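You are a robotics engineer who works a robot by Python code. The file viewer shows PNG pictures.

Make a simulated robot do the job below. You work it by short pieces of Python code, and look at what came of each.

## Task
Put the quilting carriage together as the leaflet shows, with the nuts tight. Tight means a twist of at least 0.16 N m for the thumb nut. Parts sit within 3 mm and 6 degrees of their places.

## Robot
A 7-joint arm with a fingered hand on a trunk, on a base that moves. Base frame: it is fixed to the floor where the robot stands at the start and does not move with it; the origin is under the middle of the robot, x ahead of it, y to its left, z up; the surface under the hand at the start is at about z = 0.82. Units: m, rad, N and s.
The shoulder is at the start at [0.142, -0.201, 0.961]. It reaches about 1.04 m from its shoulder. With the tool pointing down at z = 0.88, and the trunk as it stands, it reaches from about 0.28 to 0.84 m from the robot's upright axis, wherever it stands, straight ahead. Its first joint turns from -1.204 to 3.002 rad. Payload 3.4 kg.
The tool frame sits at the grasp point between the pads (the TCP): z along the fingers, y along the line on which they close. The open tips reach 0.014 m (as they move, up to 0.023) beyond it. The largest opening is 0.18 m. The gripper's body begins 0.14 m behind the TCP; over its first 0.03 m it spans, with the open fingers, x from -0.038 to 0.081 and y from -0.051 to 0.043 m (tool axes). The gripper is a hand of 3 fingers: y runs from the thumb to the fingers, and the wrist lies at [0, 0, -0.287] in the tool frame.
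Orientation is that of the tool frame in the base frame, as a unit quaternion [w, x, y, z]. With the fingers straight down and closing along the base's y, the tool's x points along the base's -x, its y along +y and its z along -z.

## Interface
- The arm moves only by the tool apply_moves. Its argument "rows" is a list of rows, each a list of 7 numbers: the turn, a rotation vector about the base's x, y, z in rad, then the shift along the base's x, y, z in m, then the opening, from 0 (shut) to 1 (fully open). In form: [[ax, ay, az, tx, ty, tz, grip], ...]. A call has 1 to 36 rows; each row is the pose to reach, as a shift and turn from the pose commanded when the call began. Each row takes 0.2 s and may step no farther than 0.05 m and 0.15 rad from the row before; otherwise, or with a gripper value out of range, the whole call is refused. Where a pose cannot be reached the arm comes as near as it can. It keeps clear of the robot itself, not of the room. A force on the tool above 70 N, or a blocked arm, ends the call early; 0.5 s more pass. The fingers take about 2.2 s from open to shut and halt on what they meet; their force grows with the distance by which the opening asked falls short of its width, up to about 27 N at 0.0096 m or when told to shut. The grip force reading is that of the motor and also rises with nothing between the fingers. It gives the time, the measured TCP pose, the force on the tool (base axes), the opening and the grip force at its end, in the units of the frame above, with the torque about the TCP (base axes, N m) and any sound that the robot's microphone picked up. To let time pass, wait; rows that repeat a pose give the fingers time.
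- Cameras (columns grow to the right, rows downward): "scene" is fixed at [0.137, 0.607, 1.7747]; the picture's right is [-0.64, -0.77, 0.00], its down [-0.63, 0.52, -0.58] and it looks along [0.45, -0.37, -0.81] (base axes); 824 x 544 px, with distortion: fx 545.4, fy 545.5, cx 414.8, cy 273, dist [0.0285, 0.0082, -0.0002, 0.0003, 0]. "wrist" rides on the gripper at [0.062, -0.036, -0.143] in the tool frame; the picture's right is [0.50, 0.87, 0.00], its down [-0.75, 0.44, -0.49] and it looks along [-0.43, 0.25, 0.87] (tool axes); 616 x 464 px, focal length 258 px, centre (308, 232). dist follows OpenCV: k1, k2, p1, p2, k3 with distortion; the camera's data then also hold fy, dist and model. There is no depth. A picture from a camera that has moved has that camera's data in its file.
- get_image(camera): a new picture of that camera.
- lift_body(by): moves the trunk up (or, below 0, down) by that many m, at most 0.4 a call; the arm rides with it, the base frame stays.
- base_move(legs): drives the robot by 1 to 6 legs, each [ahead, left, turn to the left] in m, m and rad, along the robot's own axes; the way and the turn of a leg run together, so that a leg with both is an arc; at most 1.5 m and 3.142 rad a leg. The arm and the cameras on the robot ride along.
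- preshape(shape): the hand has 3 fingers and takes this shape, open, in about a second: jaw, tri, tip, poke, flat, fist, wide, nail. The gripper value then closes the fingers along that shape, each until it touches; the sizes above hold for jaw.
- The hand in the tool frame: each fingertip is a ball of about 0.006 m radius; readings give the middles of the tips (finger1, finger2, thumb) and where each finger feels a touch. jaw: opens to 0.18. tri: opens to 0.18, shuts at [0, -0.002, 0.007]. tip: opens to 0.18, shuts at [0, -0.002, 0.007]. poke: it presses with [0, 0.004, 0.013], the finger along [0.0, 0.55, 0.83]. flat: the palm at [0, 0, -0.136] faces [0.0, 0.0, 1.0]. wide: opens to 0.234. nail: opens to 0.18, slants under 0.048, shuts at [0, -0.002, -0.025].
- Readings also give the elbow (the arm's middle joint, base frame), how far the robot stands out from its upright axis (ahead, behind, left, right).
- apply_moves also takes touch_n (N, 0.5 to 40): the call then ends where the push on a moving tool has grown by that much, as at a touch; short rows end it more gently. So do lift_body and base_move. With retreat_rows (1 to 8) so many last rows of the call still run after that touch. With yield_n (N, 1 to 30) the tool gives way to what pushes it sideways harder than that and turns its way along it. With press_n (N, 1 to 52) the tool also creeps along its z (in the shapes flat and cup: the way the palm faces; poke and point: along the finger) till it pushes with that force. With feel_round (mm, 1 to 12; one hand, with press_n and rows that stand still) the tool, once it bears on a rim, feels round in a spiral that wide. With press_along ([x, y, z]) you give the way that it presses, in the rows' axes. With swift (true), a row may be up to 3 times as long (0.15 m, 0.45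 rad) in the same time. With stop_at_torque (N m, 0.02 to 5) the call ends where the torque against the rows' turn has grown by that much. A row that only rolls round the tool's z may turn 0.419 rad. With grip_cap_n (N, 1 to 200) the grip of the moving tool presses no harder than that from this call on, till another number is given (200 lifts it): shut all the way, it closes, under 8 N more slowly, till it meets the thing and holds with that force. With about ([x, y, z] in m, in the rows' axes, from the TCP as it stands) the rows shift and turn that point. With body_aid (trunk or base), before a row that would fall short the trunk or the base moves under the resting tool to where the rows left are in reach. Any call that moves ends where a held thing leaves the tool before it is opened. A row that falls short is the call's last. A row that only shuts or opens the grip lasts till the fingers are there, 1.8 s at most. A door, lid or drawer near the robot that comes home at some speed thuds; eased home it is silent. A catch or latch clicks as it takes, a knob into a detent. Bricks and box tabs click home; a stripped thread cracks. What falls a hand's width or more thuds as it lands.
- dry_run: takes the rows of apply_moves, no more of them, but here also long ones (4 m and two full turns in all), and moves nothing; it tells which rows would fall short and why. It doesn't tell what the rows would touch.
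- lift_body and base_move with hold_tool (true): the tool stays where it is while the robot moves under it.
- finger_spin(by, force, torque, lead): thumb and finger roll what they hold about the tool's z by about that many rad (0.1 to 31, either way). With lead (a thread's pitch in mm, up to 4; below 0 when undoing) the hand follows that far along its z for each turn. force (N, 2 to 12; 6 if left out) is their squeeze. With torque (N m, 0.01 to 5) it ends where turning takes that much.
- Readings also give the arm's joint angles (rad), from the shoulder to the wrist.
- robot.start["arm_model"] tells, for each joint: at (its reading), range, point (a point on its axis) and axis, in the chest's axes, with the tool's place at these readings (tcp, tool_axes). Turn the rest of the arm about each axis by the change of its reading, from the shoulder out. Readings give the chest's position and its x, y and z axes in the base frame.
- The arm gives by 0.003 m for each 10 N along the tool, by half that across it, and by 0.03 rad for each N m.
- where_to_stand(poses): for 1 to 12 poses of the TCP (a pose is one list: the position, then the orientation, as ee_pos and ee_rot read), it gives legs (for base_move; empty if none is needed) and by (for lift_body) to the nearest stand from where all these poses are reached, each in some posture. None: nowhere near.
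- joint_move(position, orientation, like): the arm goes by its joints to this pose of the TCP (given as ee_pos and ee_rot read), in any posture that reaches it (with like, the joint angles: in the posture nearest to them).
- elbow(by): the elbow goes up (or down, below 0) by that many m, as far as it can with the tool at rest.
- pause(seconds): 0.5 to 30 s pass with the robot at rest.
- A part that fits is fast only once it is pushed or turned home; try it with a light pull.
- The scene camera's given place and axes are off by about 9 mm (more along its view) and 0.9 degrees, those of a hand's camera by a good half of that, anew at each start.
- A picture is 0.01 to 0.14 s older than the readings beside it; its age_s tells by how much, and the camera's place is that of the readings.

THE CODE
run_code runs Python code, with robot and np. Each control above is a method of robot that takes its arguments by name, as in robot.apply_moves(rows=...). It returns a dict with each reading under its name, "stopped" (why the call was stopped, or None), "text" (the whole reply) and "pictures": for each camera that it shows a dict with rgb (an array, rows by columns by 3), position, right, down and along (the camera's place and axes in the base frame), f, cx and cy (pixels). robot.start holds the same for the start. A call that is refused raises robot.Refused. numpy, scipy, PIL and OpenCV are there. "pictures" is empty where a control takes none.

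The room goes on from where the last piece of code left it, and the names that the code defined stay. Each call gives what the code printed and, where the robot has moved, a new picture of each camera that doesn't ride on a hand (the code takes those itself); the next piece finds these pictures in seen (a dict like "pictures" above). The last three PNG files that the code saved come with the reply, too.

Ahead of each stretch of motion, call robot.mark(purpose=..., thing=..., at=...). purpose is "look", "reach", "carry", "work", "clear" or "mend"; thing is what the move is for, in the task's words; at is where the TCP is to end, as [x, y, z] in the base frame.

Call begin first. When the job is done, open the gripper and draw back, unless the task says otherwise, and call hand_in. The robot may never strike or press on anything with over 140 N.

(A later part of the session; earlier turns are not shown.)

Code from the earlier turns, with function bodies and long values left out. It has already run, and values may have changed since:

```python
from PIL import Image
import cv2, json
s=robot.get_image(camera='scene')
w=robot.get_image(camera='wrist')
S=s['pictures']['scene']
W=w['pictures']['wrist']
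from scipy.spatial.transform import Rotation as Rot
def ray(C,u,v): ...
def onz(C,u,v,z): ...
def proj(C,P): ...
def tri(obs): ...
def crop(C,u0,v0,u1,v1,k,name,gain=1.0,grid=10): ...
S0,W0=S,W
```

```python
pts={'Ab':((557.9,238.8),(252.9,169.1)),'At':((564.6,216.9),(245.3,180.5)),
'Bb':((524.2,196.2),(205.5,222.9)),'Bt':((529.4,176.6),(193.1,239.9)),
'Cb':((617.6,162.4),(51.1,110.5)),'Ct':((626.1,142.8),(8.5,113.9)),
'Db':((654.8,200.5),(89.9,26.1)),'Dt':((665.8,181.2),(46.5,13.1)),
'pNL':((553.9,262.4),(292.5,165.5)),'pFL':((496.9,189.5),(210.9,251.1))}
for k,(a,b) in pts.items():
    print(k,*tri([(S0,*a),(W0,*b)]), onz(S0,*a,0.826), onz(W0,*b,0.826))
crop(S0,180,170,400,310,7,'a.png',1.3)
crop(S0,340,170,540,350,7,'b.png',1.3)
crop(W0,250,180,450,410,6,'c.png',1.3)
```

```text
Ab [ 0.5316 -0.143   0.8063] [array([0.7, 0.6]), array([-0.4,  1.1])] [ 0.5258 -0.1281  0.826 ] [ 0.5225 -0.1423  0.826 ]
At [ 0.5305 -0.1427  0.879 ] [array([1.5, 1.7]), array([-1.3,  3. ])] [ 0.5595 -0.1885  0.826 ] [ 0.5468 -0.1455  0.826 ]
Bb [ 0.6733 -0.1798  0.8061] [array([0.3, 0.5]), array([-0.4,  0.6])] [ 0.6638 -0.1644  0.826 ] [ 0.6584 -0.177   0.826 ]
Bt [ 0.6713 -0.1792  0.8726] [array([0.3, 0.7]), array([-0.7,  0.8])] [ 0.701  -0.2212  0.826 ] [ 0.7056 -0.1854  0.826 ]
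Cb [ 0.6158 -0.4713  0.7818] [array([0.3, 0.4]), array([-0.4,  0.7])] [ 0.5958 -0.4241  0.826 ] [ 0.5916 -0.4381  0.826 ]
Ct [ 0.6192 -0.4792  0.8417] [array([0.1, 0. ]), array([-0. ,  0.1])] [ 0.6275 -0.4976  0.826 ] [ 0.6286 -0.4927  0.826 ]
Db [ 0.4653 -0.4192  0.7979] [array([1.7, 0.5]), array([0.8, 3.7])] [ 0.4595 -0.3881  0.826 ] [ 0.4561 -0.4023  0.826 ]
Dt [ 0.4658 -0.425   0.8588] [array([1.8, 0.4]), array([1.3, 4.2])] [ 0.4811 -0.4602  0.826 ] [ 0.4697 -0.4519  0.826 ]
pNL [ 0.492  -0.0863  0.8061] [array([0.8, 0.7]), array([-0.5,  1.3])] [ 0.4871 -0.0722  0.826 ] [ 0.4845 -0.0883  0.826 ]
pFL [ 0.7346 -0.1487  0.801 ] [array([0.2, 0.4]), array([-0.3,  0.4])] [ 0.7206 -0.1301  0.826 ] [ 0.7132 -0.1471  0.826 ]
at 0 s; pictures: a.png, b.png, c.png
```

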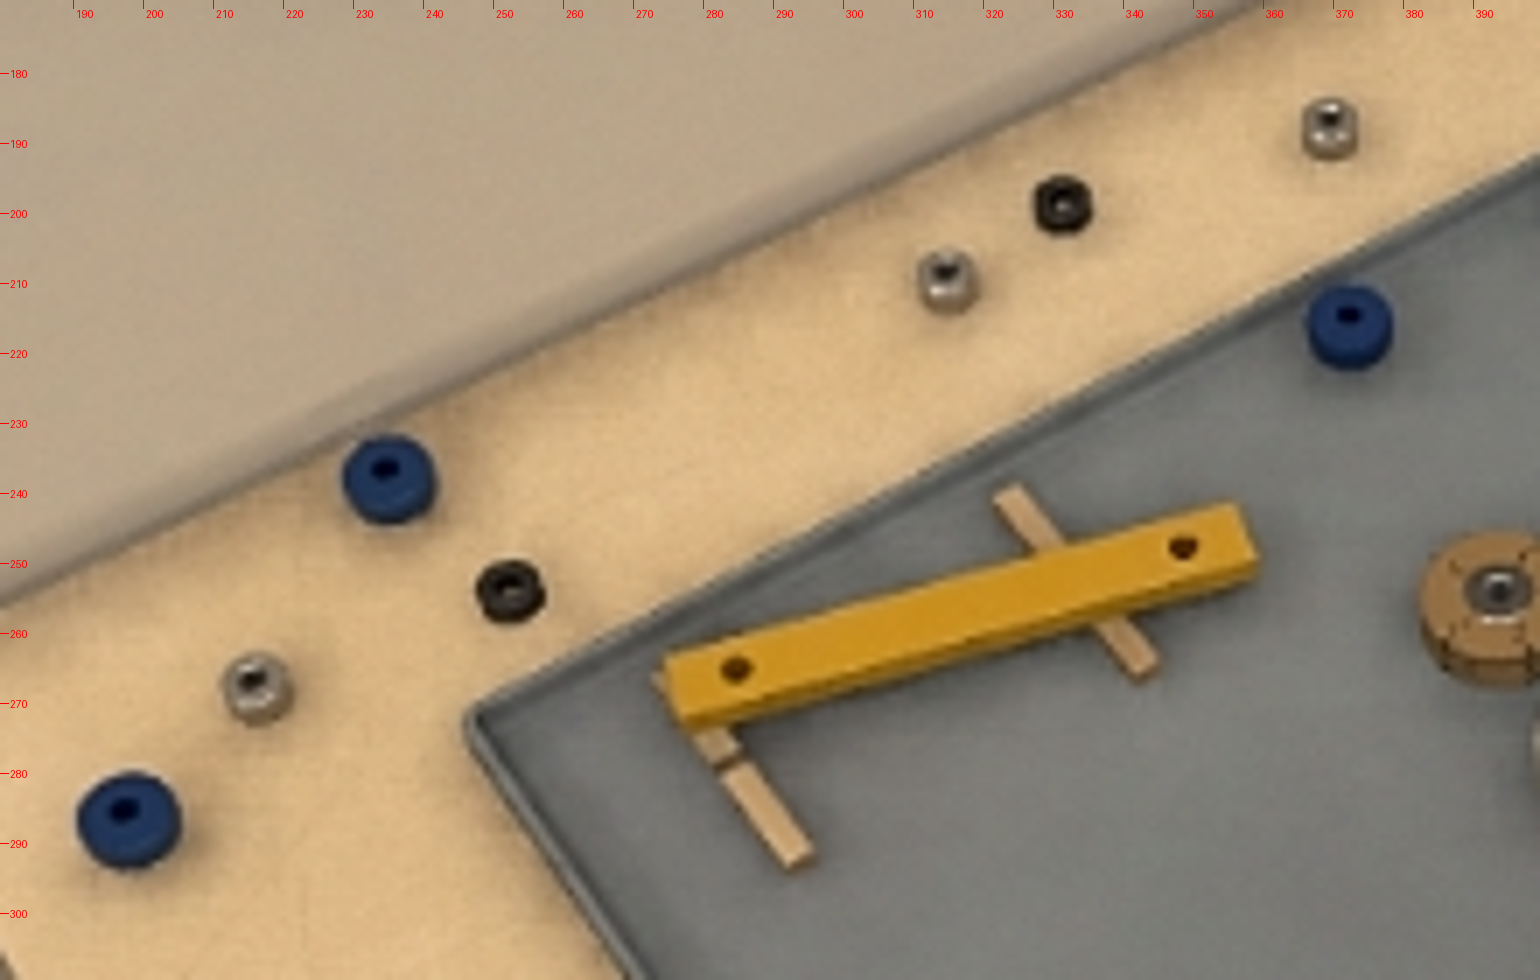

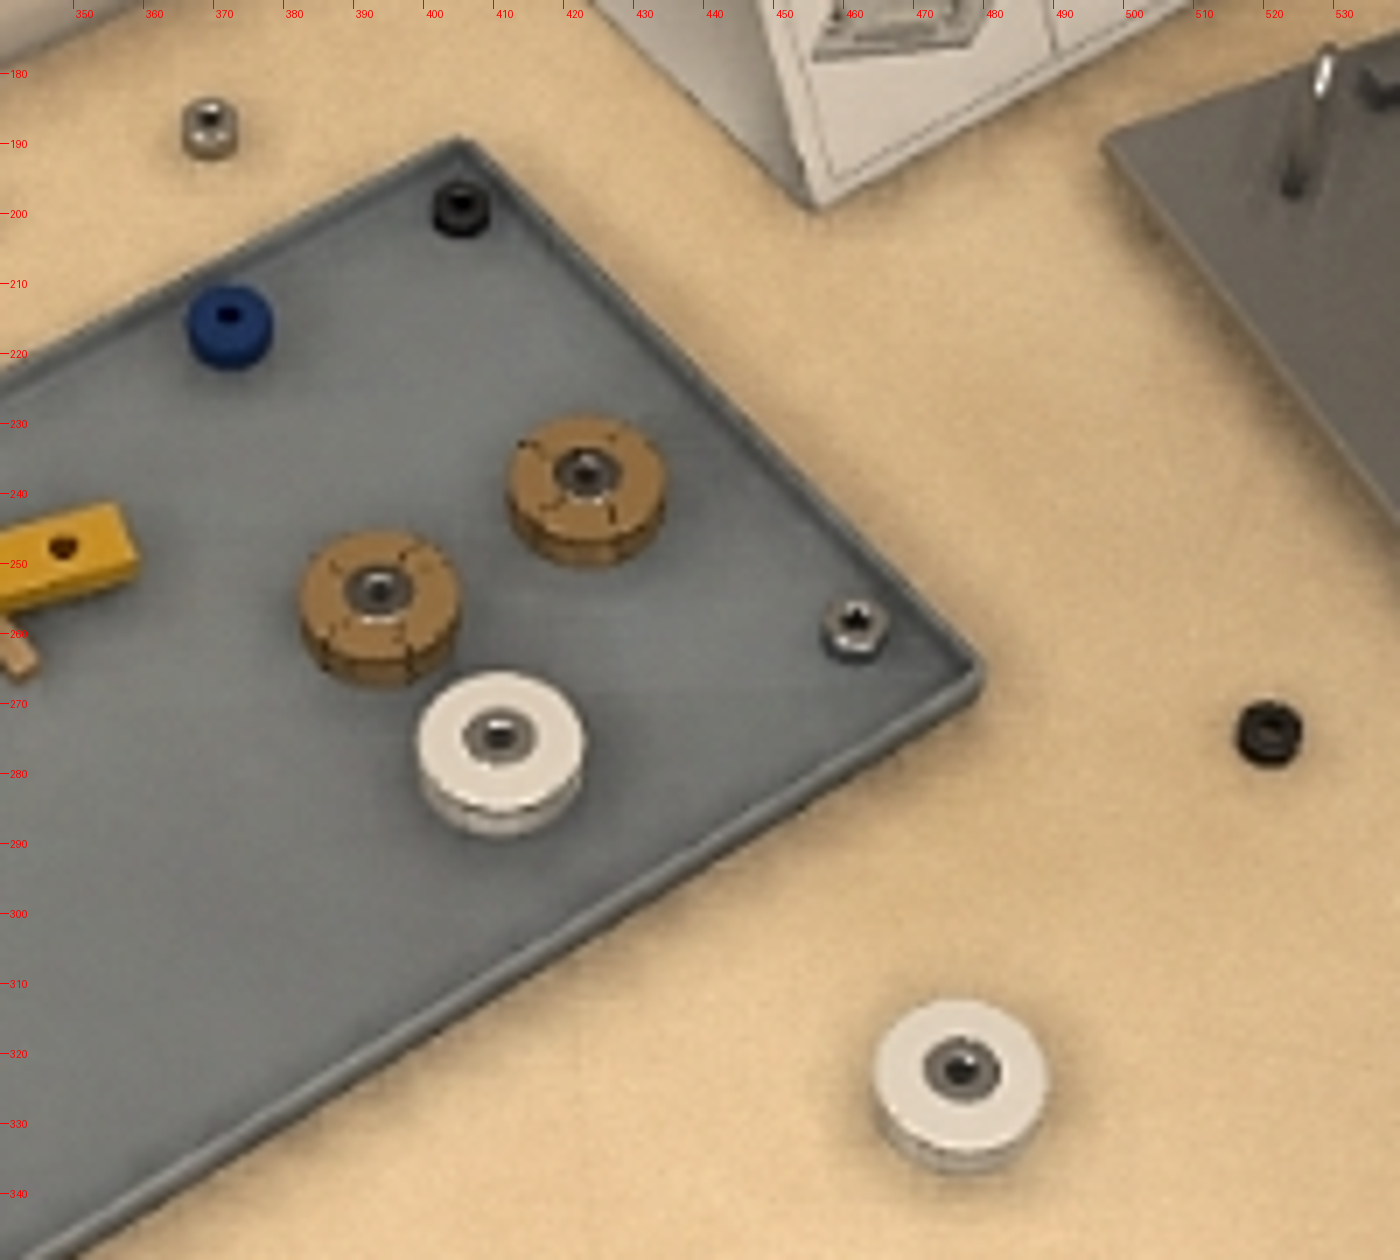

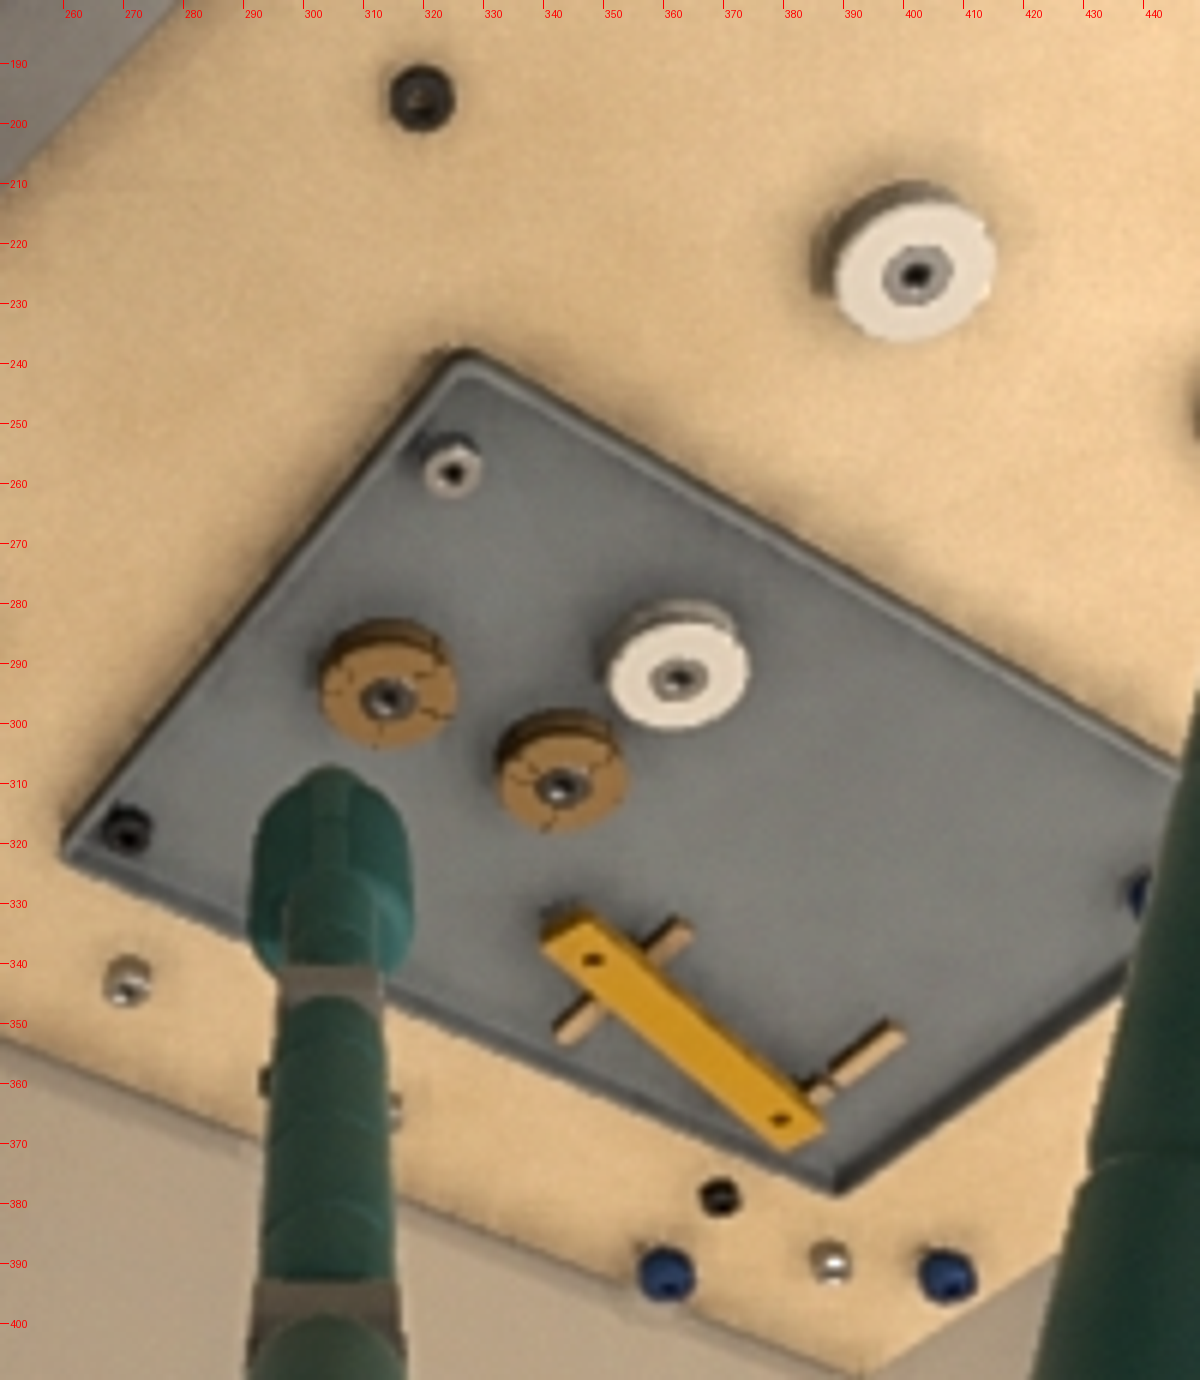

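```python
from scipy.optimize import least_squares
PICS={'S0':dict(S0,kind='s'),'W0':dict(W0,kind='w')}
OBS=[]
def add(p,n,u,v,s=0.5): OBS.append((p,n,u,v,s))
for k,(a,b) in pts.items():
    add('S0',k,*a,0.7); add('W0',k,*b,0.9)
add('S0','pFR',618.8,145.8,0.7); add('S0','pNR',683.6,209.5,0.7)
more={'s1':((369.5,186.5),(270.8,344.2)),'s2':((314.6,208.2),None),'s3':((215.5,266.6),(388.3,391.2)),'s4':((461.8,258.1),(325.0,258.2)),
'k1':((520.9,273.4),(319.8,196.7)),'k2':((405.5,198.2),(270.7,318.7)),'k3':((331.2,197.9),None),'k4':((252.2,253.1),(369.5,379.5)),
'n1':((372.2,214.5),None),'n2':((234.5,236.4),(360.8,393.7)),'n3':((197.2,285.4),(408.7,393.8)),'n4':((310.4,340.4),None),
'b1a':((284.6,265.1),(379.7,366.0)),'b1b':((348.5,247.6),(348.3,339.3)),'b2a':((296.1,433.6),None),'b2b':((354.4,379.4),None),
'o1':((423.4,237.1),(314.3,295.7)),'o2':((393.6,253.8),(343.3,310.7)),
'w1':((476.9,322.4),(402.3,225.3)),'w2':((427.6,373.6),None),'w3':((329.5,463.3),(549.8,288.2)),'w4':((410.9,274.6),(362.8,292.7))}
for k,(a,b) in more.items():
    add('S0',k,*a)
    if b: add('W0',k,*b,0.6)
# height groups: name -> (group, prior)
GRP={}
for k in 'ABCD': GRP[k+'b']='plate'; GRP[k+'t']='stud'
for k in ['pNL','pFL','pFR','pNR']: GRP[k]='plate'
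for k in ['s1','s2','s3']: GRP[k]='sp'
GRP['s4']='spT'
for k in ['k1','k3','k4']: GRP[k]='co'
GRP['k2']='coT'
for k in ['n2','n3']: GRP[k]='nut'
for k in ['n1','n4']: GRP[k]='nutT'
for k in ['w1','w2','w3']: GRP[k]='wh'
for k in ['w4','o1','o2']: GRP[k]='whT'
GRP['b1a']=GRP['b1b']='bar1'; GRP['b2a']=GRP['b2b']='bar2'
GP={'plate':(0.826,0.006),'stud':(0.888,0.02),'sp':(0.834,0.006),'spT':(0.837,0.006),'co':(0.829,0.006),'coT':(0.832,0.006),'nut':(0.834,0.006),'nutT':(0.837,0.006),'wh':(0.836,0.006),'whT':(0.839,0.006),'bar1':(0.84,0.01),'bar2':(0.828,0.006)}
def corr(C,d):
    R=np.array([C['right'],C['down'],C['along']]).T
    U,_,Vt=np.linalg.svd(R); R=U@Vt
    R2=R@Rot.from_rotvec(d[3:6]).as_matrix()
    D=dict(C); D['position']=np.array(C['position'])+R@d[:3]; D['right'],D['down'],D['along']=R2.T
    return D
CAL={'s':np.zeros(6),'w':np.zeros(6)}
PT={}
EXTRA=[]
def BA(verbose=True):
    global CAL,PT,GZ
    names=sorted({o[1] for o in OBS}); gs=sorted(GP); wp=[p for p in PICS if PICS[p]['kind']=='w' and any(o[0]==p for o in OBS)]
    x0=[CAL['s'],CAL['w'],[GP[g][0] for g in gs]]
    for n in names:
        if n not in PT:
            o=[o for o in OBS if o[1]==n][0]; PT[n]=onz(corr(PICS[o[0]],CAL[PICS[o[0]]['kind']]),o[2],o[3],GP[GRP[n]][0] if n in GRP else 0.83)
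        x0.append(PT[n])
    x0.append(np.zeros(6*len(wp)))
    x0=np.concatenate(x0); i0=12+len(gs); i1=i0+3*len(names)
    def f(x,ret=False):
        cal={'s':x[:6],'w':x[6:12]}; gz=dict(zip(gs,x[12:i0])); P=dict(zip(names,x[i0:i1].reshape(-1,3))); e=dict(zip(wp,x[i1:].reshape(-1,6)))
        CC={p:corr(PICS[p],cal[PICS[p]['kind']]+e.get(p,0)) for p in {o[0] for o in OBS}}
        r=[(proj(CC[p],P[n])-[u,v])/s for p,n,u,v,s in OBS]
        if ret: return cal,gz,P,r,e
        r+=[x[:3]/0.007,x[3:6]/0.011,x[6:9]/0.004,x[9:12]/0.007]
        r+=[[(gz[g]-GP[g][0])/GP[g][1] for g in gs]]
        r+=[[(P[n][2]-gz[GRP[n]])/0.0003 for n in names if n in GRP]]
        r+=[(P[k+'b'][:2]-P[k+'t'][:2])/0.0003 for k in 'ABCD']
        r+=[np.r_[v[:3]/0.0003,v[3:]/0.001] for v in e.values()]
        for fn in EXTRA: r.append(np.atleast_1d(fn(P,gz,cal)))
        return np.concatenate([np.ravel(a) for a in r])
    sol=least_squares(f,x0,loss='soft_l1',f_scale=2.0,x_scale=0.01)
    CAL,GZ,P,r,e=f(sol.x,True); PT.update(P)
    cov=np.linalg.pinv(sol.jac.T@sol.jac); sd=np.sqrt(np.diag(cov))
    if verbose:
        print('cal',CAL,'\nsd',sd[:12]); print({g:round(z,4) for g,z in GZ.items()})
        print('rms',np.sqrt(np.mean(np.square(r))),'bad',[(o[0],o[1],np.round(a*o[4],1)) for o,a in zip(OBS,r) if np.linalg.norm(a)>2.5])
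    return dict(zip(names,sd[i0:i1].reshape(-1,3)))
sd=BA()
for n in sorted(PT): print(n,PT[n],sd[n])
for a,b in ['AB','BC','CD','DA']: print(a,b,np.linalg.norm(PT[a+'t']-PT[b+'t']))
print(np.linalg.norm(PT['b1a']-PT['b1b']),np.linalg.norm(PT['b2a']-PT['b2b']))
Sc=corr(S0,CAL['s'])
for nm,uv in {'tableFL':(159,265.5),'tableNL':(305,530),'back':(400,152),'back2':(620,42),'front':(690,255),'leafL':(457,199),'leafR':(581,131)}.items(): print(nm,onz(Sc,*uv,0.82))
```

```text
cal {'s': array([ 0.0013, -0.0034,  0.0085,  0.0015,  0.0114, -0.0058]), 'w': array([ 0.0024,  0.0031, -0.0086, -0.0025,  0.003 , -0.0013])} 
sd [0.0053 0.0056 0.008  0.0048 0.0047 0.005  0.004  0.0038 0.0043 0.0041 0.0043 0.0052]
{'bar1': np.float64(0.8399), 'bar2': np.float64(0.828), 'co': np.float64(0.8236), 'coT': np.float64(0.8302), 'nut': np.float64(0.8346), 'nutT': np.float64(0.837), 'plate': np.float64(0.8329), 'sp': np.float64(0.8286), 'spT': np.float64(0.8325), 'stud': np.float64(0.897), 'wh': np.float64(0.8327), 'whT': np.float64(0.8389)}
rms 0.4346373633604265 bad [('S0', 'At', array([0.1, 2.5]))]
Ab [ 0.521  -0.14    0.8329] [0.005  0.0048 0.0028]
At [ 0.521 -0.14   0.897] [0.0049 0.0048 0.0027]
Bb [ 0.6564 -0.1743  0.833 ] [0.0055 0.0052 0.0028]
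Bt [ 0.6564 -0.1742  0.897 ] [0.0055 0.0052 0.0027]
Cb [ 0.5902 -0.4357  0.833 ] [0.0057 0.0066 0.0028]
Ct [ 0.5902 -0.4357  0.8969] [0.0057 0.0066 0.0027]
Db [ 0.4545 -0.4007  0.8329] [0.0053 0.0062 0.0028]
Dt [ 0.4544 -0.4007  0.897 ] [0.0053 0.0062 0.0027]
b1a [0.8339 0.3681 0.8399] [0.0064 0.0057 0.0025]
b1b [0.7877 0.2362 0.8399] [0.006  0.0053 0.0025]
b2a [0.5176 0.5429 0.828 ] [0.006  0.0057 0.006 ]
b2b [0.5355 0.4049 0.828 ] [0.0058 0.0054 0.006 ]
k1 [ 0.5102 -0.0146  0.8236] [0.0048 0.0046 0.0025]
k2 [0.8292 0.0436 0.8302] [0.0062 0.0053 0.0028]
k3 [0.9451 0.1749 0.8236] [0.0072 0.0059 0.0025]
k4 [0.9175 0.4011 0.8236] [0.0072 0.0061 0.0025]
n1 [0.8332 0.138  0.837 ] [0.0076 0.0064 0.006 ]
n2 [0.9736 0.4096 0.8346] [0.0073 0.0063 0.0027]
n3 [0.9053 0.5322 0.8346] [0.0071 0.0065 0.0027]
n4 [0.6509 0.4245 0.837 ] [0.0065 0.0056 0.006 ]
o1 [0.7081 0.0913 0.8389] [0.0055 0.0049 0.0023]
o2 [0.7135 0.171  0.8389] [0.0056 0.005  0.0023]
pFL [ 0.7134 -0.1426  0.8329] [0.0059 0.0054 0.0028]
pFR [ 0.6268 -0.4872  0.8329] [0.0064 0.0076 0.0028]
pNL [ 0.4825 -0.0847  0.8329] [0.0049 0.0047 0.0028]
pNR [ 0.3962 -0.4285  0.8329] [0.0056 0.0067 0.0028]
s1 [0.9138 0.0853 0.8286] [0.0066 0.0057 0.0026]
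s2 [0.9382 0.2252 0.8286] [0.007  0.0059 0.0027]
s3 [0.9307 0.4798 0.8286] [0.0072 0.0064 0.0026]
s4 [0.6153 0.0612 0.8325] [0.0052 0.0047 0.0027]
w1 [0.4785 0.1464 0.8327] [0.0049 0.0044 0.0026]
w2 [0.4566 0.2937 0.8327] [0.0051 0.0047 0.0027]
w3 [0.4373 0.5273 0.8327] [0.0055 0.0055 0.0026]
w4 [0.6476 0.1771 0.8389] [0.0053 0.0048 0.0023]
A B 0.13967424897857417
B C 0.2696715016950967
C D 0.14017696148140232
D A 0.2690651094008154
0.13974711922257443 0.13915410538590994
tableFL [1.0152 0.5694 0.82  ]
tableNL [0.3802 0.6146 0.82  ]
back [ 0.9693 -0.0522  0.82  ]
back2 [ 0.9258 -0.8769  0.82  ]
front [ 0.3122 -0.3389  0.82  ]
leafL [ 0.7583 -0.0558  0.82  ]
leafR [ 0.7324 -0.4714  0.82  ]
at 0 s; pictures: none, as the robot has not moved
```

```python
crop(S0,0,360,280,544,5,'a.png',1.6,20)
crop(S0,400,280,824,544,3,'b.png',2.0,20)
crop(S0,530,0,760,260,5,'c.png',1.3,20)
def quat(R):
    q=Rot.from_matrix(R).as_quat(); return [q[3],q[0],q[1],q[2]]
def Rq(q): return Rot.from_quat([q[1],q[2],q[3],q[0]]).as_matrix()
R0=Rq([0,0,1,0])
def Ryaw(a): return Rot.from_rotvec([0,0,a]).as_matrix()@R0
def pose(p,a=0): return [float(v) for v in list(p)+quat(Ryaw(a))]
for n in ['s4','s1','s2','s3','n2','n3','k3','w3','At','Bt','Ct','Dt']:
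    for a in [0,1.57]:
        r=robot.where_to_stand(poses=[pose([*PT[n][:2],0.83],a)])
        print(n,a,r['text'][:300])
```

```text
s4 0 legs: []
by: 0.0
s4 1.57 legs: []
by: 0.0
s1 0 legs: [[0.075, 0.0, 0.0], [0.0, 0.0, 1.571]]
by: 0.1
s1 1.57 legs: [[0.075, 0.0, 0.0], [0.0, 0.0, 1.571]]
by: 0.1
s2 0 legs: [[0.45, 0.9, 0.0]]
by: 0.0
s2 1.57 legs: [[0.45, 0.9, 0.0]]
by: 0.0
s3 0 legs: [[0.3, 0.9, 0.0]]
by: 0.0
s3 1.57 legs: [[0.3, 0.9, 0.0]]
by: 0.0
n2 0 legs: [[0.375, 0.9, 0.0]]
by: 0.0
n2 1.57 legs: [[0.375, 0.9, 0.0]]
by: 0.0
n3 0 legs: [[0.075, 0.45, 0.0], [0.0, 0.0, 1.047]]
by: 0.0
n3 1.57 legs: [[0.075, 0.45, 0.0], [0.0, 0.0, 1.047]]
by: 0.0
k3 0 legs: [[0.525, 0.9, 0.0]]
by: 0.0
k3 1.57 legs: [[0.525, 0.9, 0.0]]
by: 0.0
w3 0 legs: [[0.0, 0.225, 0.0]]
by: 0.0
w3 1.57 legs: [[0.0, 0.225, 0.0]]
by: 0.0
At 0 legs: []
by: 0.0
At 1.57 legs: []
by: 0.0
Bt 0 legs: []
by: 0.0
Bt 1.57 legs: []
by: 0.0
Ct 0 legs: []
by: 0.0
Ct 1.57 legs: []
by: 0.0
Dt 0 legs: []
by: 0.0
Dt 1.57 legs: []
by: 0.0
at 0 s; pictures: scene, a.png, b.png, c.png
```

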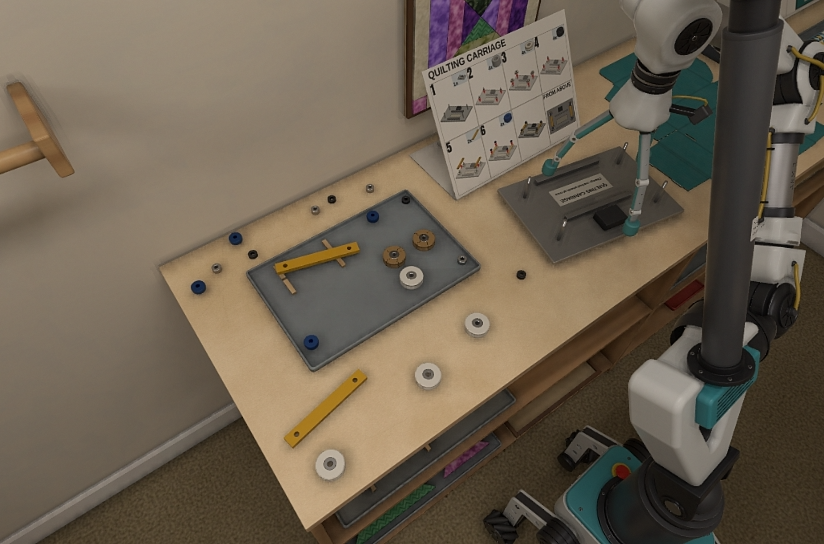

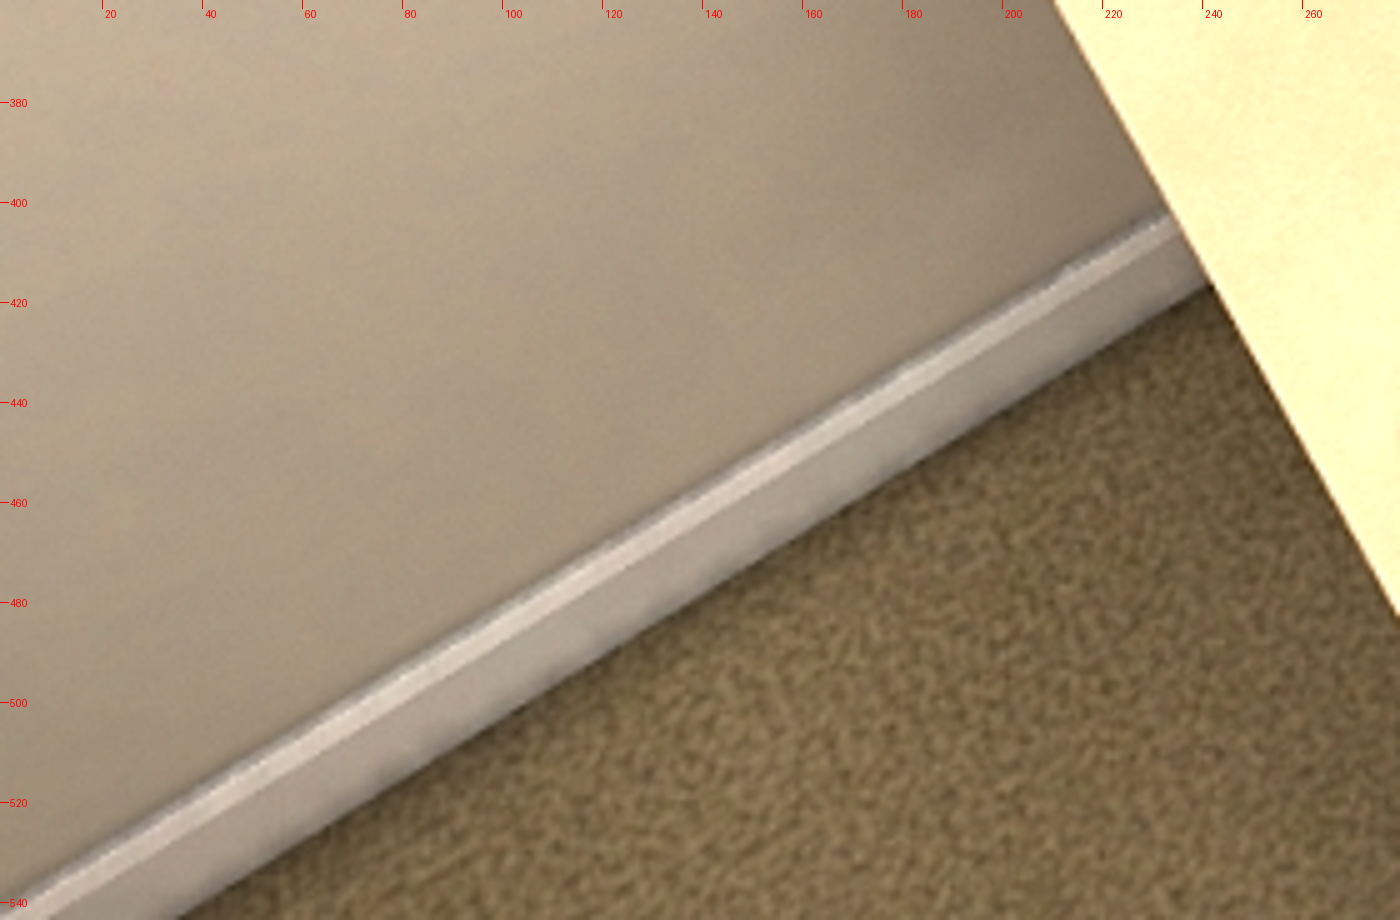

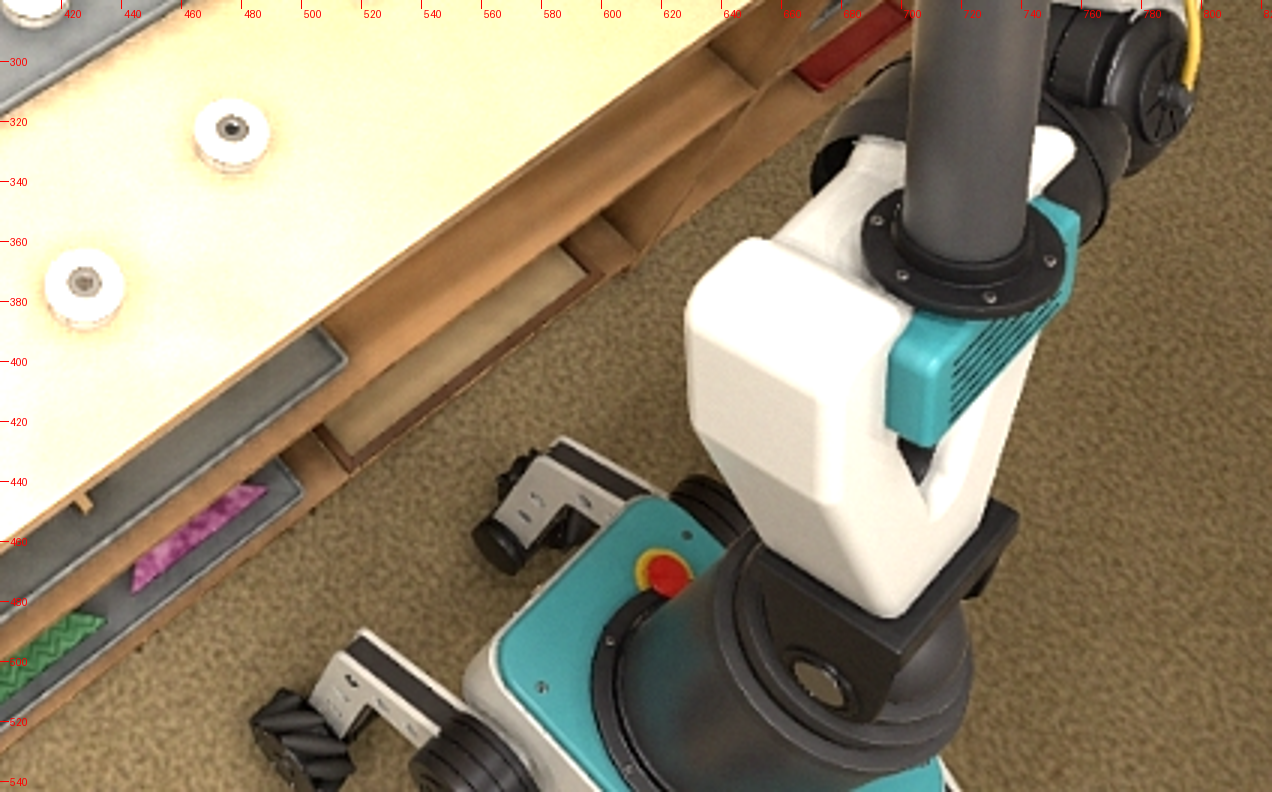

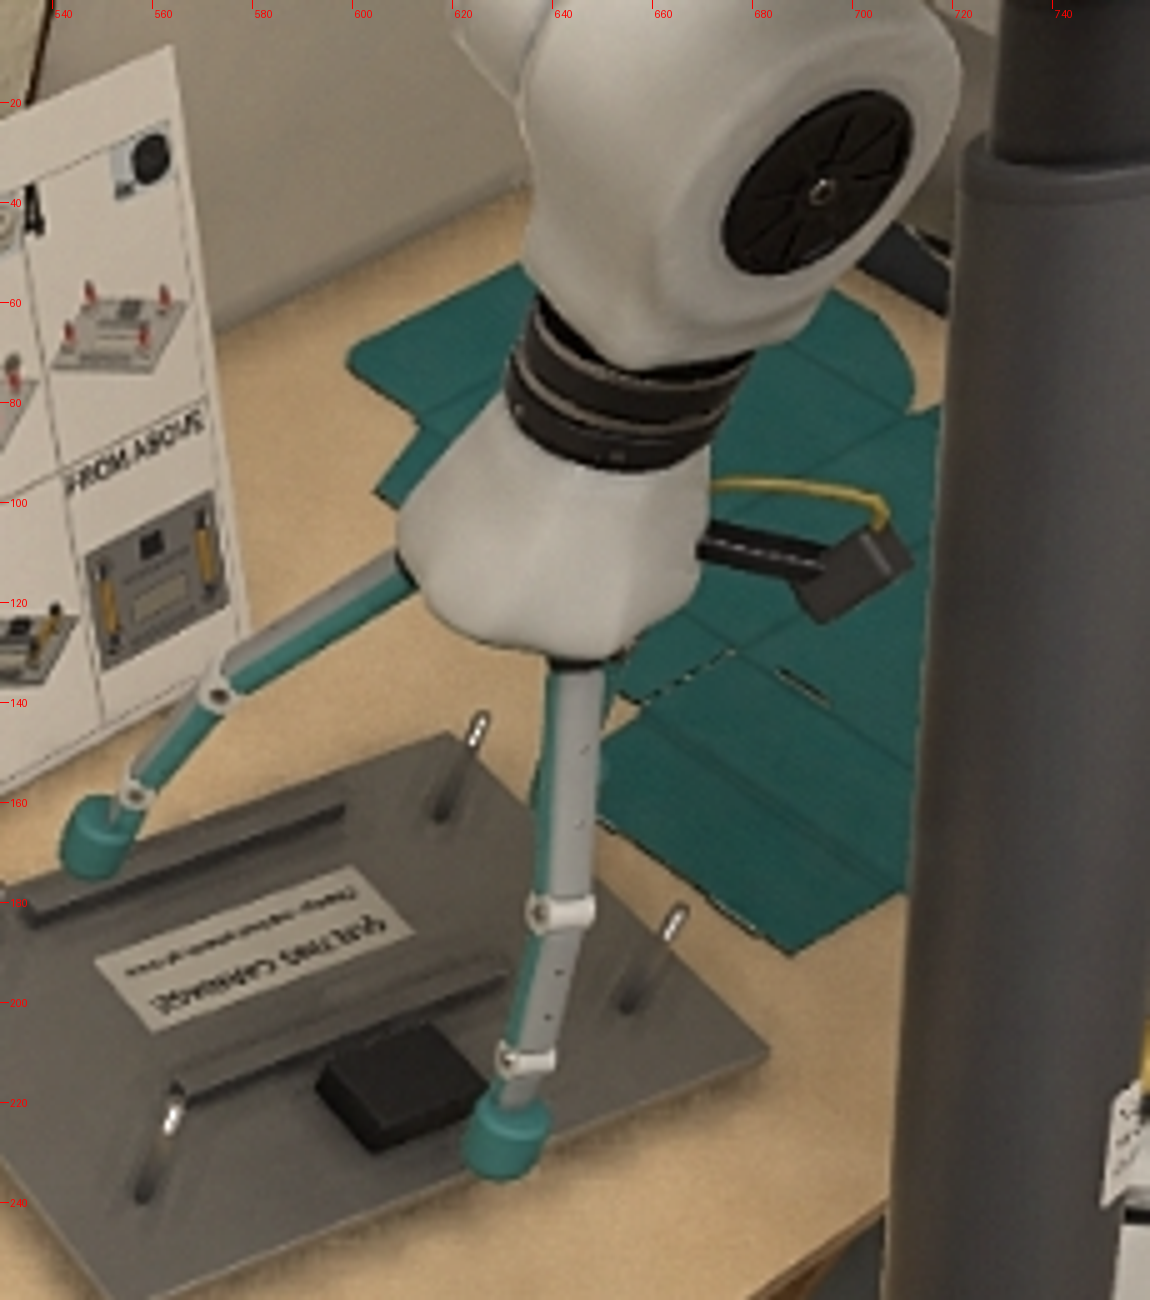

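```python
print('baseboard bottom',onz(Sc,242,416.5,0),onz(Sc,35,543,0))
print('baseboard top back',onz(Sc,233.5,402,0.09),onz(Sc,0,540,0.09))
print('bottom shelf',onz(Sc,611,369,0.0),onz(Sc,400,530,0.0),onz(Sc,611,369,0.06),onz(Sc,400,530,0.06))
print('table front',onz(Sc,400,461,0.82),onz(Sc,648,281,0.82),onz(Sc,706,240,0.82))
print('wheel',onz(Sc,484,520,0.05),onz(Sc,496,510,0.05),onz(Sc,566,442,0.05),onz(Sc,558,456,0.12),onz(Sc,521,490,0.2),onz(Sc,587,426,0.2))
Wc=corr(W0,CAL['w'])
print('wheel w',onz(Wc,305,42,0.05),onz(Wc,386,104,0.05),onz(Wc,372,85,0.1))
print('leaflet corner', tri([(Sc,456.5,199.3),(Wc,245.5,280.5)]), onz(Wc,30,177.5,0.82))
for z in [1.0,1.05,1.1,1.15]: print(z,onz(Sc,421.5,71,z),onz(Sc,564.5,9,z))
print('leaf foot',onz(Sc,409.5,155,0.82))
print('tray',[onz(Sc,*uv,0.832) for uv in [(246,272),(405,189.5),(480,266),(313,369)]])
print('quilt',[onz(Sc,408,118,z) for z in (0.9,0.95,1.0)])
AM=robot.start['arm_model']
def fk(q,chest_p,chest_R,full=False):
    P=[np.array(p,float) for p in AM['point']]; A=[np.array(a,float)/np.linalg.norm(a) for a in AM['axis']]
    R=np.eye(3); t=np.zeros(3); pts_=[];ax=[]
    for i in range(7):
        pts_.append(R@P[i]+t); ax.append(R@A[i])
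        Ri=Rot.from_rotvec(A[i]*(q[i]-AM['at'][i])).as_matrix()
        t=t+R@(P[i]-Ri@P[i]); R=R@Ri
    p=R@np.array(AM['tcp'])+t; Rt=R@np.array(AM['tool_axes']).T
    if full: return chest_p+chest_R@p, chest_R@Rt,[chest_p+chest_R@a for a in pts_],[chest_R@a for a in ax]
    return chest_p+chest_R@p, chest_R@Rt
cp=np.array(robot.start['chest position']); cR=np.array(robot.start['chest axes']).T
print(fk(AM['at'],cp,cR,True))
print(robot.dry_run(rows=[[0,0,0,0.18,0.15,-0.28,1]])['text'])
print(robot.dry_run(rows=[[0,0,0,0.478,0.173,-0.28,1]])['text'])
```

```text
baseboard bottom [1.0111 0.5986 0.    ] [1.0554 1.2327 0.    ]
baseboard top back [1.0268 0.5958 0.09  ] [1.077 1.268 0.09 ]
bottom shelf [ 0.3385 -0.4944 -0.    ] [0.4061 0.4102 0.    ] [ 0.3319 -0.4573  0.06  ] [0.3971 0.4166 0.06  ]
table front [0.3676 0.4313 0.82  ] [ 0.3276 -0.2105  0.82  ] [ 0.3145 -0.4028  0.82  ]
wheel [0.2636 0.2098 0.05  ] [0.2606 0.1635 0.05  ] [ 0.2631 -0.1504  0.05  ] [ 0.2454 -0.069   0.12  ] [0.2431 0.1123 0.2   ] [ 0.2449 -0.1689  0.2   ]
wheel w [ 0.2512 -0.1998  0.05  ] [0.2633 0.1998 0.05  ] [0.2427 0.0971 0.1   ]
leaflet corner (array([ 0.7574, -0.053 ,  0.8221]), [array([-0. , -0.2]), array([ 0.1, -0.1])]) [ 0.7336 -0.4688  0.82  ]
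1.0 [ 0.9958 -0.1403  1.    ] [ 0.9651 -0.6051  1.    ]
1.05 [ 0.9403 -0.0922  1.05  ] [ 0.9116 -0.5267  1.05  ]
1.1 [ 0.8849 -0.044   1.1   ] [ 0.8582 -0.4484  1.1   ]
1.15 [0.8294 0.0041 1.15  ] [ 0.8047 -0.3701  1.15  ]
leaf foot [ 0.9457 -0.064   0.82  ]
tray [array([0.8751, 0.4379, 0.832 ]), array([0.8508, 0.0277, 0.832 ]), array([0.5755, 0.0452, 0.832 ]), array([0.5999, 0.453 , 0.832 ])]
quilt [array([ 0.9817, -0.0882,  0.9   ]), array([ 0.9334, -0.0486,  0.95  ]), array([ 0.8851, -0.009 ,  1.    ])]
(array([ 0.429 , -0.0855,  1.112 ]), array([[-0.9999,  0.0006,  0.0038],
       [ 0.0005,  1.    , -0.0026],
       [-0.0038, -0.0026, -0.9999]]), [array([ 0.1412, -0.1269,  0.9615]), array([ 0.1413, -0.2019,  0.9616]), array([ 0.2   , -0.2661,  1.0373]), array([ 0.3483, -0.3897,  1.2279]), array([ 0.4045, -0.3124,  1.2973]), array([ 0.4279, -0.0848,  1.3993]), array([ 0.428 , -0.0849,  1.3442])], [array([-0., -1.,  0.]), array([ 0.7906, -0.    , -0.6122]), array([ 0.5083, -0.5575,  0.6564]), array([-0.7846,  0.0145,  0.6198]), array([0.35  , 0.8355, 0.4235]), array([-0.9215,  0.3883, -0.0046]), array([ 0.0038, -0.0026, -1.    ])])
every row is in reach
fingertips at the last pose, as now bent (base frame): [[0.531, 0.111, 0.822], [0.697, 0.11, 0.822], [0.614, -0.033, 0.822]]
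would fall short: row 1 (row 1: joint 4 at its end (1 is at the shoulder); short by 0.127 m and 0.0 rad; no clear posture reaches the last pose from here; it does with the base 0.2 m ahead and 0.0 to the left; it does with the tool turned by [0.0, -0.524, 0.0] rad about the base axes; with body_aid the robot looks for a place from which the rows are in reach)
fingertips at the last pose, as now bent (base frame): [[0.829, 0.134, 0.822], [0.995, 0.133, 0.822], [0.912, -0.01, 0.822]]
at 0 s; pictures: scene
```

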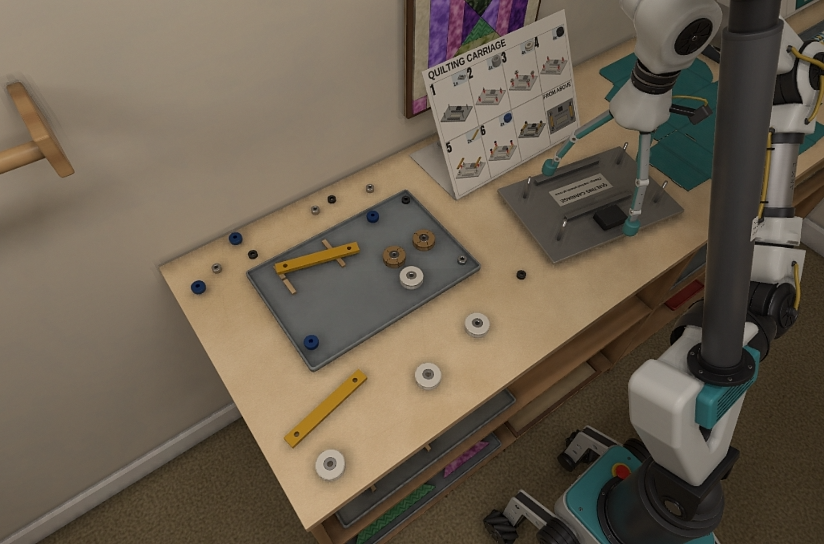

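```python
last=robot.start
LOG=[]
def rd(r,show=True):
    global last
    last=r; LOG.append({k:v for k,v in r.items() if k not in('pictures',)})
    if show:
        R=Rq(r['ee_rot']); yaw=np.degrees(np.arctan2(-R[1,0],-R[0,0]))
        print('t',r['t'],'p',r['ee_pos'],'yaw %.1f'%yaw,'z',np.round(R[:,2],3),'F',r['force'],'T',r['wrist_torque'],'open',r['opening'],'gf',r['grip_force'],'stop',r['stopped'])
        print('   tips',r.get('fingertips'),'q',r.get('joint angles'))
        known=('t:','ee_pos','ee_rot','force:','wrist_torque','opening','grip_force','shape','fingertips:','joint angles','elbow','trunk travel','robot x','stands out','chest')
        for l in r['text'].split('\n'):
            if not l.startswith(known): print('   >',l)
    return r
def P(): return np.array(last['ee_pos'])
def RR(): return Rq(last['ee_rot'])
GRIP=1.0
def path_pts(way,rad):
    way=[np.array(w,float) for w in way]; out=[way[0]]
    for i in range(1,len(way)-1):
        a,b,c=way[i-1],way[i],way[i+1]
        la,lc=np.linalg.norm(b-a),np.linalg.norm(c-b)
        ra=min(rad,la*0.5); rc=min(rad,lc*0.5)
        p0=b+(a-b)/max(la,1e-9)*ra; p1=b+(c-b)/max(lc,1e-9)*rc
        for t in np.linspace(0,1,12): out.append((1-t)**2*p0+2*t*(1-t)*b+t*t*p1)
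    out.append(way[-1]); return np.array(out)
def plan(way,R=None,op=None,v=0.04,rad=0.05,w=0.11,turn=(0,1),gspan=(0,1),nmin=2,acc=3,s0=1.0):
    p0,R0_=P(),RR()
    pp=path_pts([p0]+list(way),rad); s=np.r_[0,np.cumsum(np.linalg.norm(np.diff(pp,axis=0),axis=1))]; L=s[-1]
    rv=np.zeros(3) if R is None else Rot.from_matrix(R@R0_.T).as_rotvec()
    g1=GRIP if op is None else min(1.0,op/0.18)
    for n in range(nmin,37):
        wt=np.array([min(1,(i+1)/(acc*s0),(n-i)/acc) for i in range(n)]); u=np.cumsum(wt)/wt.sum()
        ft=np.clip((u-turn[0])/(turn[1]-turn[0]),0,1); fg=np.clip((u-gspan[0])/(gspan[1]-gspan[0]),0,1)
        if np.max(np.diff(np.r_[0,u]))*L<=v and np.max(np.diff(np.r_[0,ft]))*np.linalg.norm(rv)<=w and np.max(np.diff(np.r_[0,fg]))*abs(g1-GRIP)<=0.11: break
    rows=[]
    for i in range(n):
        p=np.array([np.interp(u[i]*L,s,pp[:,k]) for k in range(3)])
        rows.append([float(x) for x in [*(rv*ft[i]),*(p-p0),GRIP+(g1-GRIP)*fg[i]]])
    return rows
def run(rows,show=True,**kw):
    global GRIP
    r=robot.apply_moves(rows=rows,**kw); GRIP=rows[-1][6]; return rd(r,show)
def go(way,R=None,op=None,check=True,kw={},**pk):
    rows=plan(way,R,op,**pk)
    if check:
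        t=robot.dry_run(rows=rows)['text']
        if not t.startswith('every row'): print('NOT RUN:',t); raise RuntimeError('reach')
    return run(rows,**kw)
def mark(purpose,thing,at): robot.mark(purpose=purpose,thing=thing,at=[round(float(x),4) for x in at])
NP=[0]
def shot(cam='wrist'):
    C=robot.get_image(camera=cam)['pictures'][cam]; NP[0]+=1
    nm=('W' if cam=='wrist' else 'S')+str(NP[0]); PICS[nm]=dict(C,kind=cam[0],ee=P(),R=RR(),tips=last.get('fingertips'))
    return nm
def cam(nm): return corr(PICS[nm],CAL[PICS[nm]['kind']])
def show(nm,name='w.png',k=2,gain=1.3,marks=True):
    from PIL import ImageDraw
    C=cam(nm); h,w_=C['rgb'].shape[:2]; I=crop(C,0,0,w_,h,k,None,gain,50); d=ImageDraw.Draw(I)
    if marks:
        for n,p in PT.items():
            if (p-C['position'])@C['along']>0.02:
                u,v=(proj(C,p)+0.5)*k; d.ellipse([u-2,v-2,u+2,v+2],outline=(255,0,0)); d.text((u+6,v+4),n,fill=(255,0,0))
    I.save(name)
D=np.radians
tgt=[*PT['s4'][:2],0.95]
mark('reach','silver spacer',[*PT['s4'][:2],0.83])
rd(robot.preshape(shape='nail'))
go([tgt],Ryaw(D(56)),op=0.032)
a=shot(); show(a); print(a)
```

```text
t 0.9 p [0.4352, -0.0881, 1.1084] yaw -0.0 z [ 0.  0. -1.] F [0.6, -1.0, -0.9] T [-0.02, -0.01, -0.02] open 0.1798 gf 0.1 stop None
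   tips [[0.0828, 0.048, 0.0072], [-0.0827, 0.0472, 0.0066], [0.0012, -0.0961, 0.0064]] q [2.908, 0.592, -1.588, 1.581, -0.757, 2.009, 2.744]
t 4.3 p [0.6133, 0.0623, 0.9514] yaw 55.8 z [ 0.    -0.004 -1.   ] F [0.3, 0.1, -0.7] T [0.0, -0.01, -0.01] open 0.0315 gf 0.0 stop None
   tips [[0.0185, 0.0111, -0.0247], [-0.0187, 0.0115, -0.0252], [0.0, -0.0213, -0.0239]] q [2.492, 0.216, -1.573, 1.243, -1.145, 1.822, 1.674]
   > joints allow a turn about the tool's z of: [1.396, -4.712]
W1
at 4 s; pictures: scene, w.png
```

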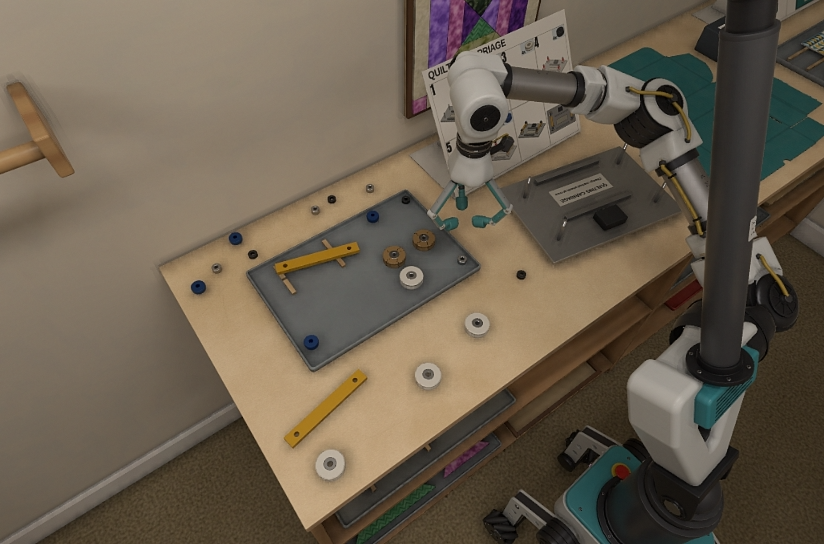

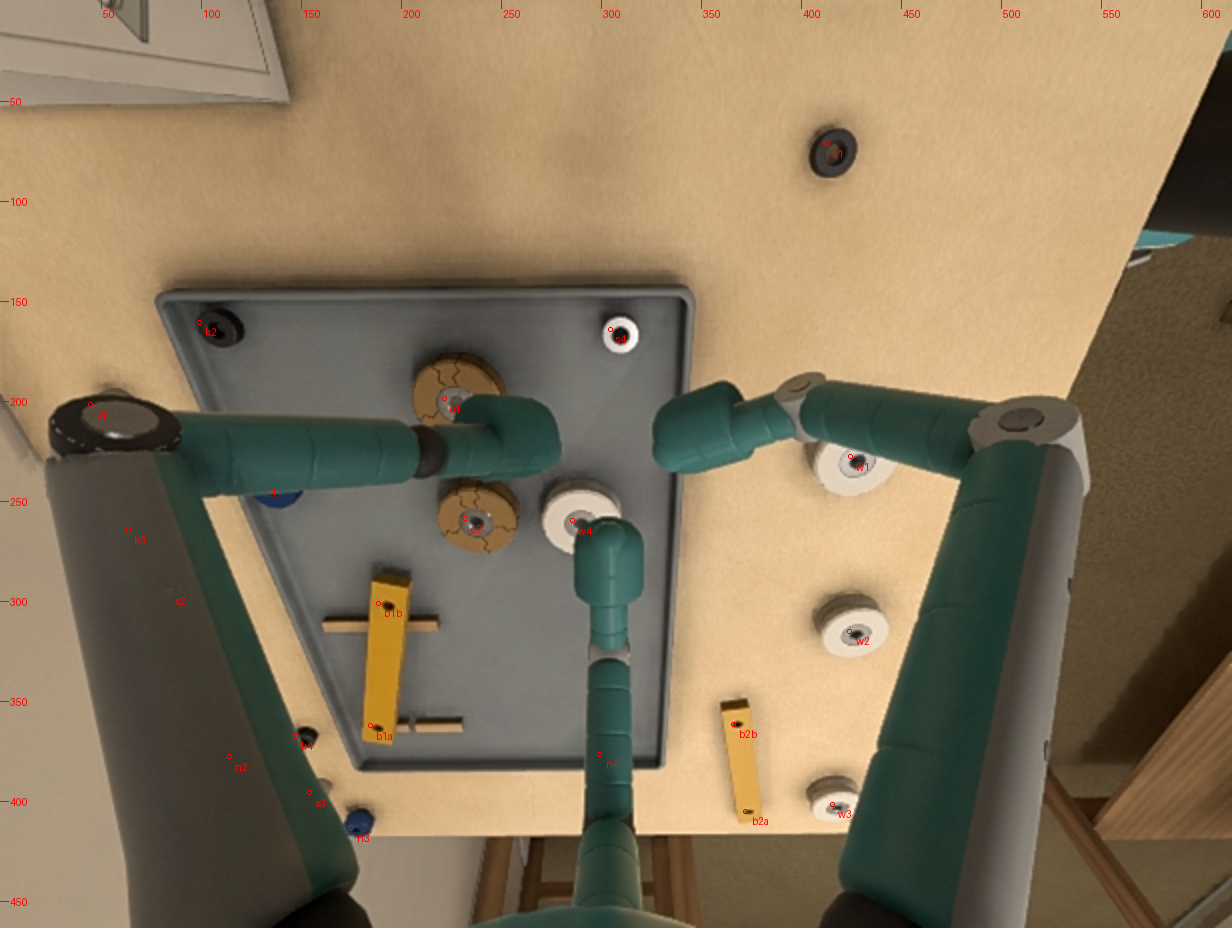

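```python
b=shot('scene'); print(b)
crop(PICS[b],410,130,530,280,9,'a.png',1.4)
crop(PICS['W1'],60,120,360,290,5,'b.png',1.4)
I1=crop(PICS['W1'],140,270,240,430,7,None,1.4); I2=crop(PICS['W1'],350,200,460,430,5,None,1.2); I3=crop(PICS['W1'],395,55,440,100,8,None,1.6)
def tile(ims,name,cols=None):
    cols=cols or len(ims); w_=max(i.width for i in ims); h=max(i.height for i in ims); rows=(len(ims)+cols-1)//cols
    T=Image.new('RGB',(w_*cols,h*rows))
    for j,i in enumerate(ims): T.paste(i,((j%cols)*w_,(j//cols)*h))
    T.save(name)
T=Image.new('RGB',(1610,1150)); T.paste(I1,(0,0)); T.paste(I2,(700,0)); T.paste(I3,(1250,0)); T.save('c.png')
```

```text
S2
at 4 s; pictures: a.png, b.png, c.png
```

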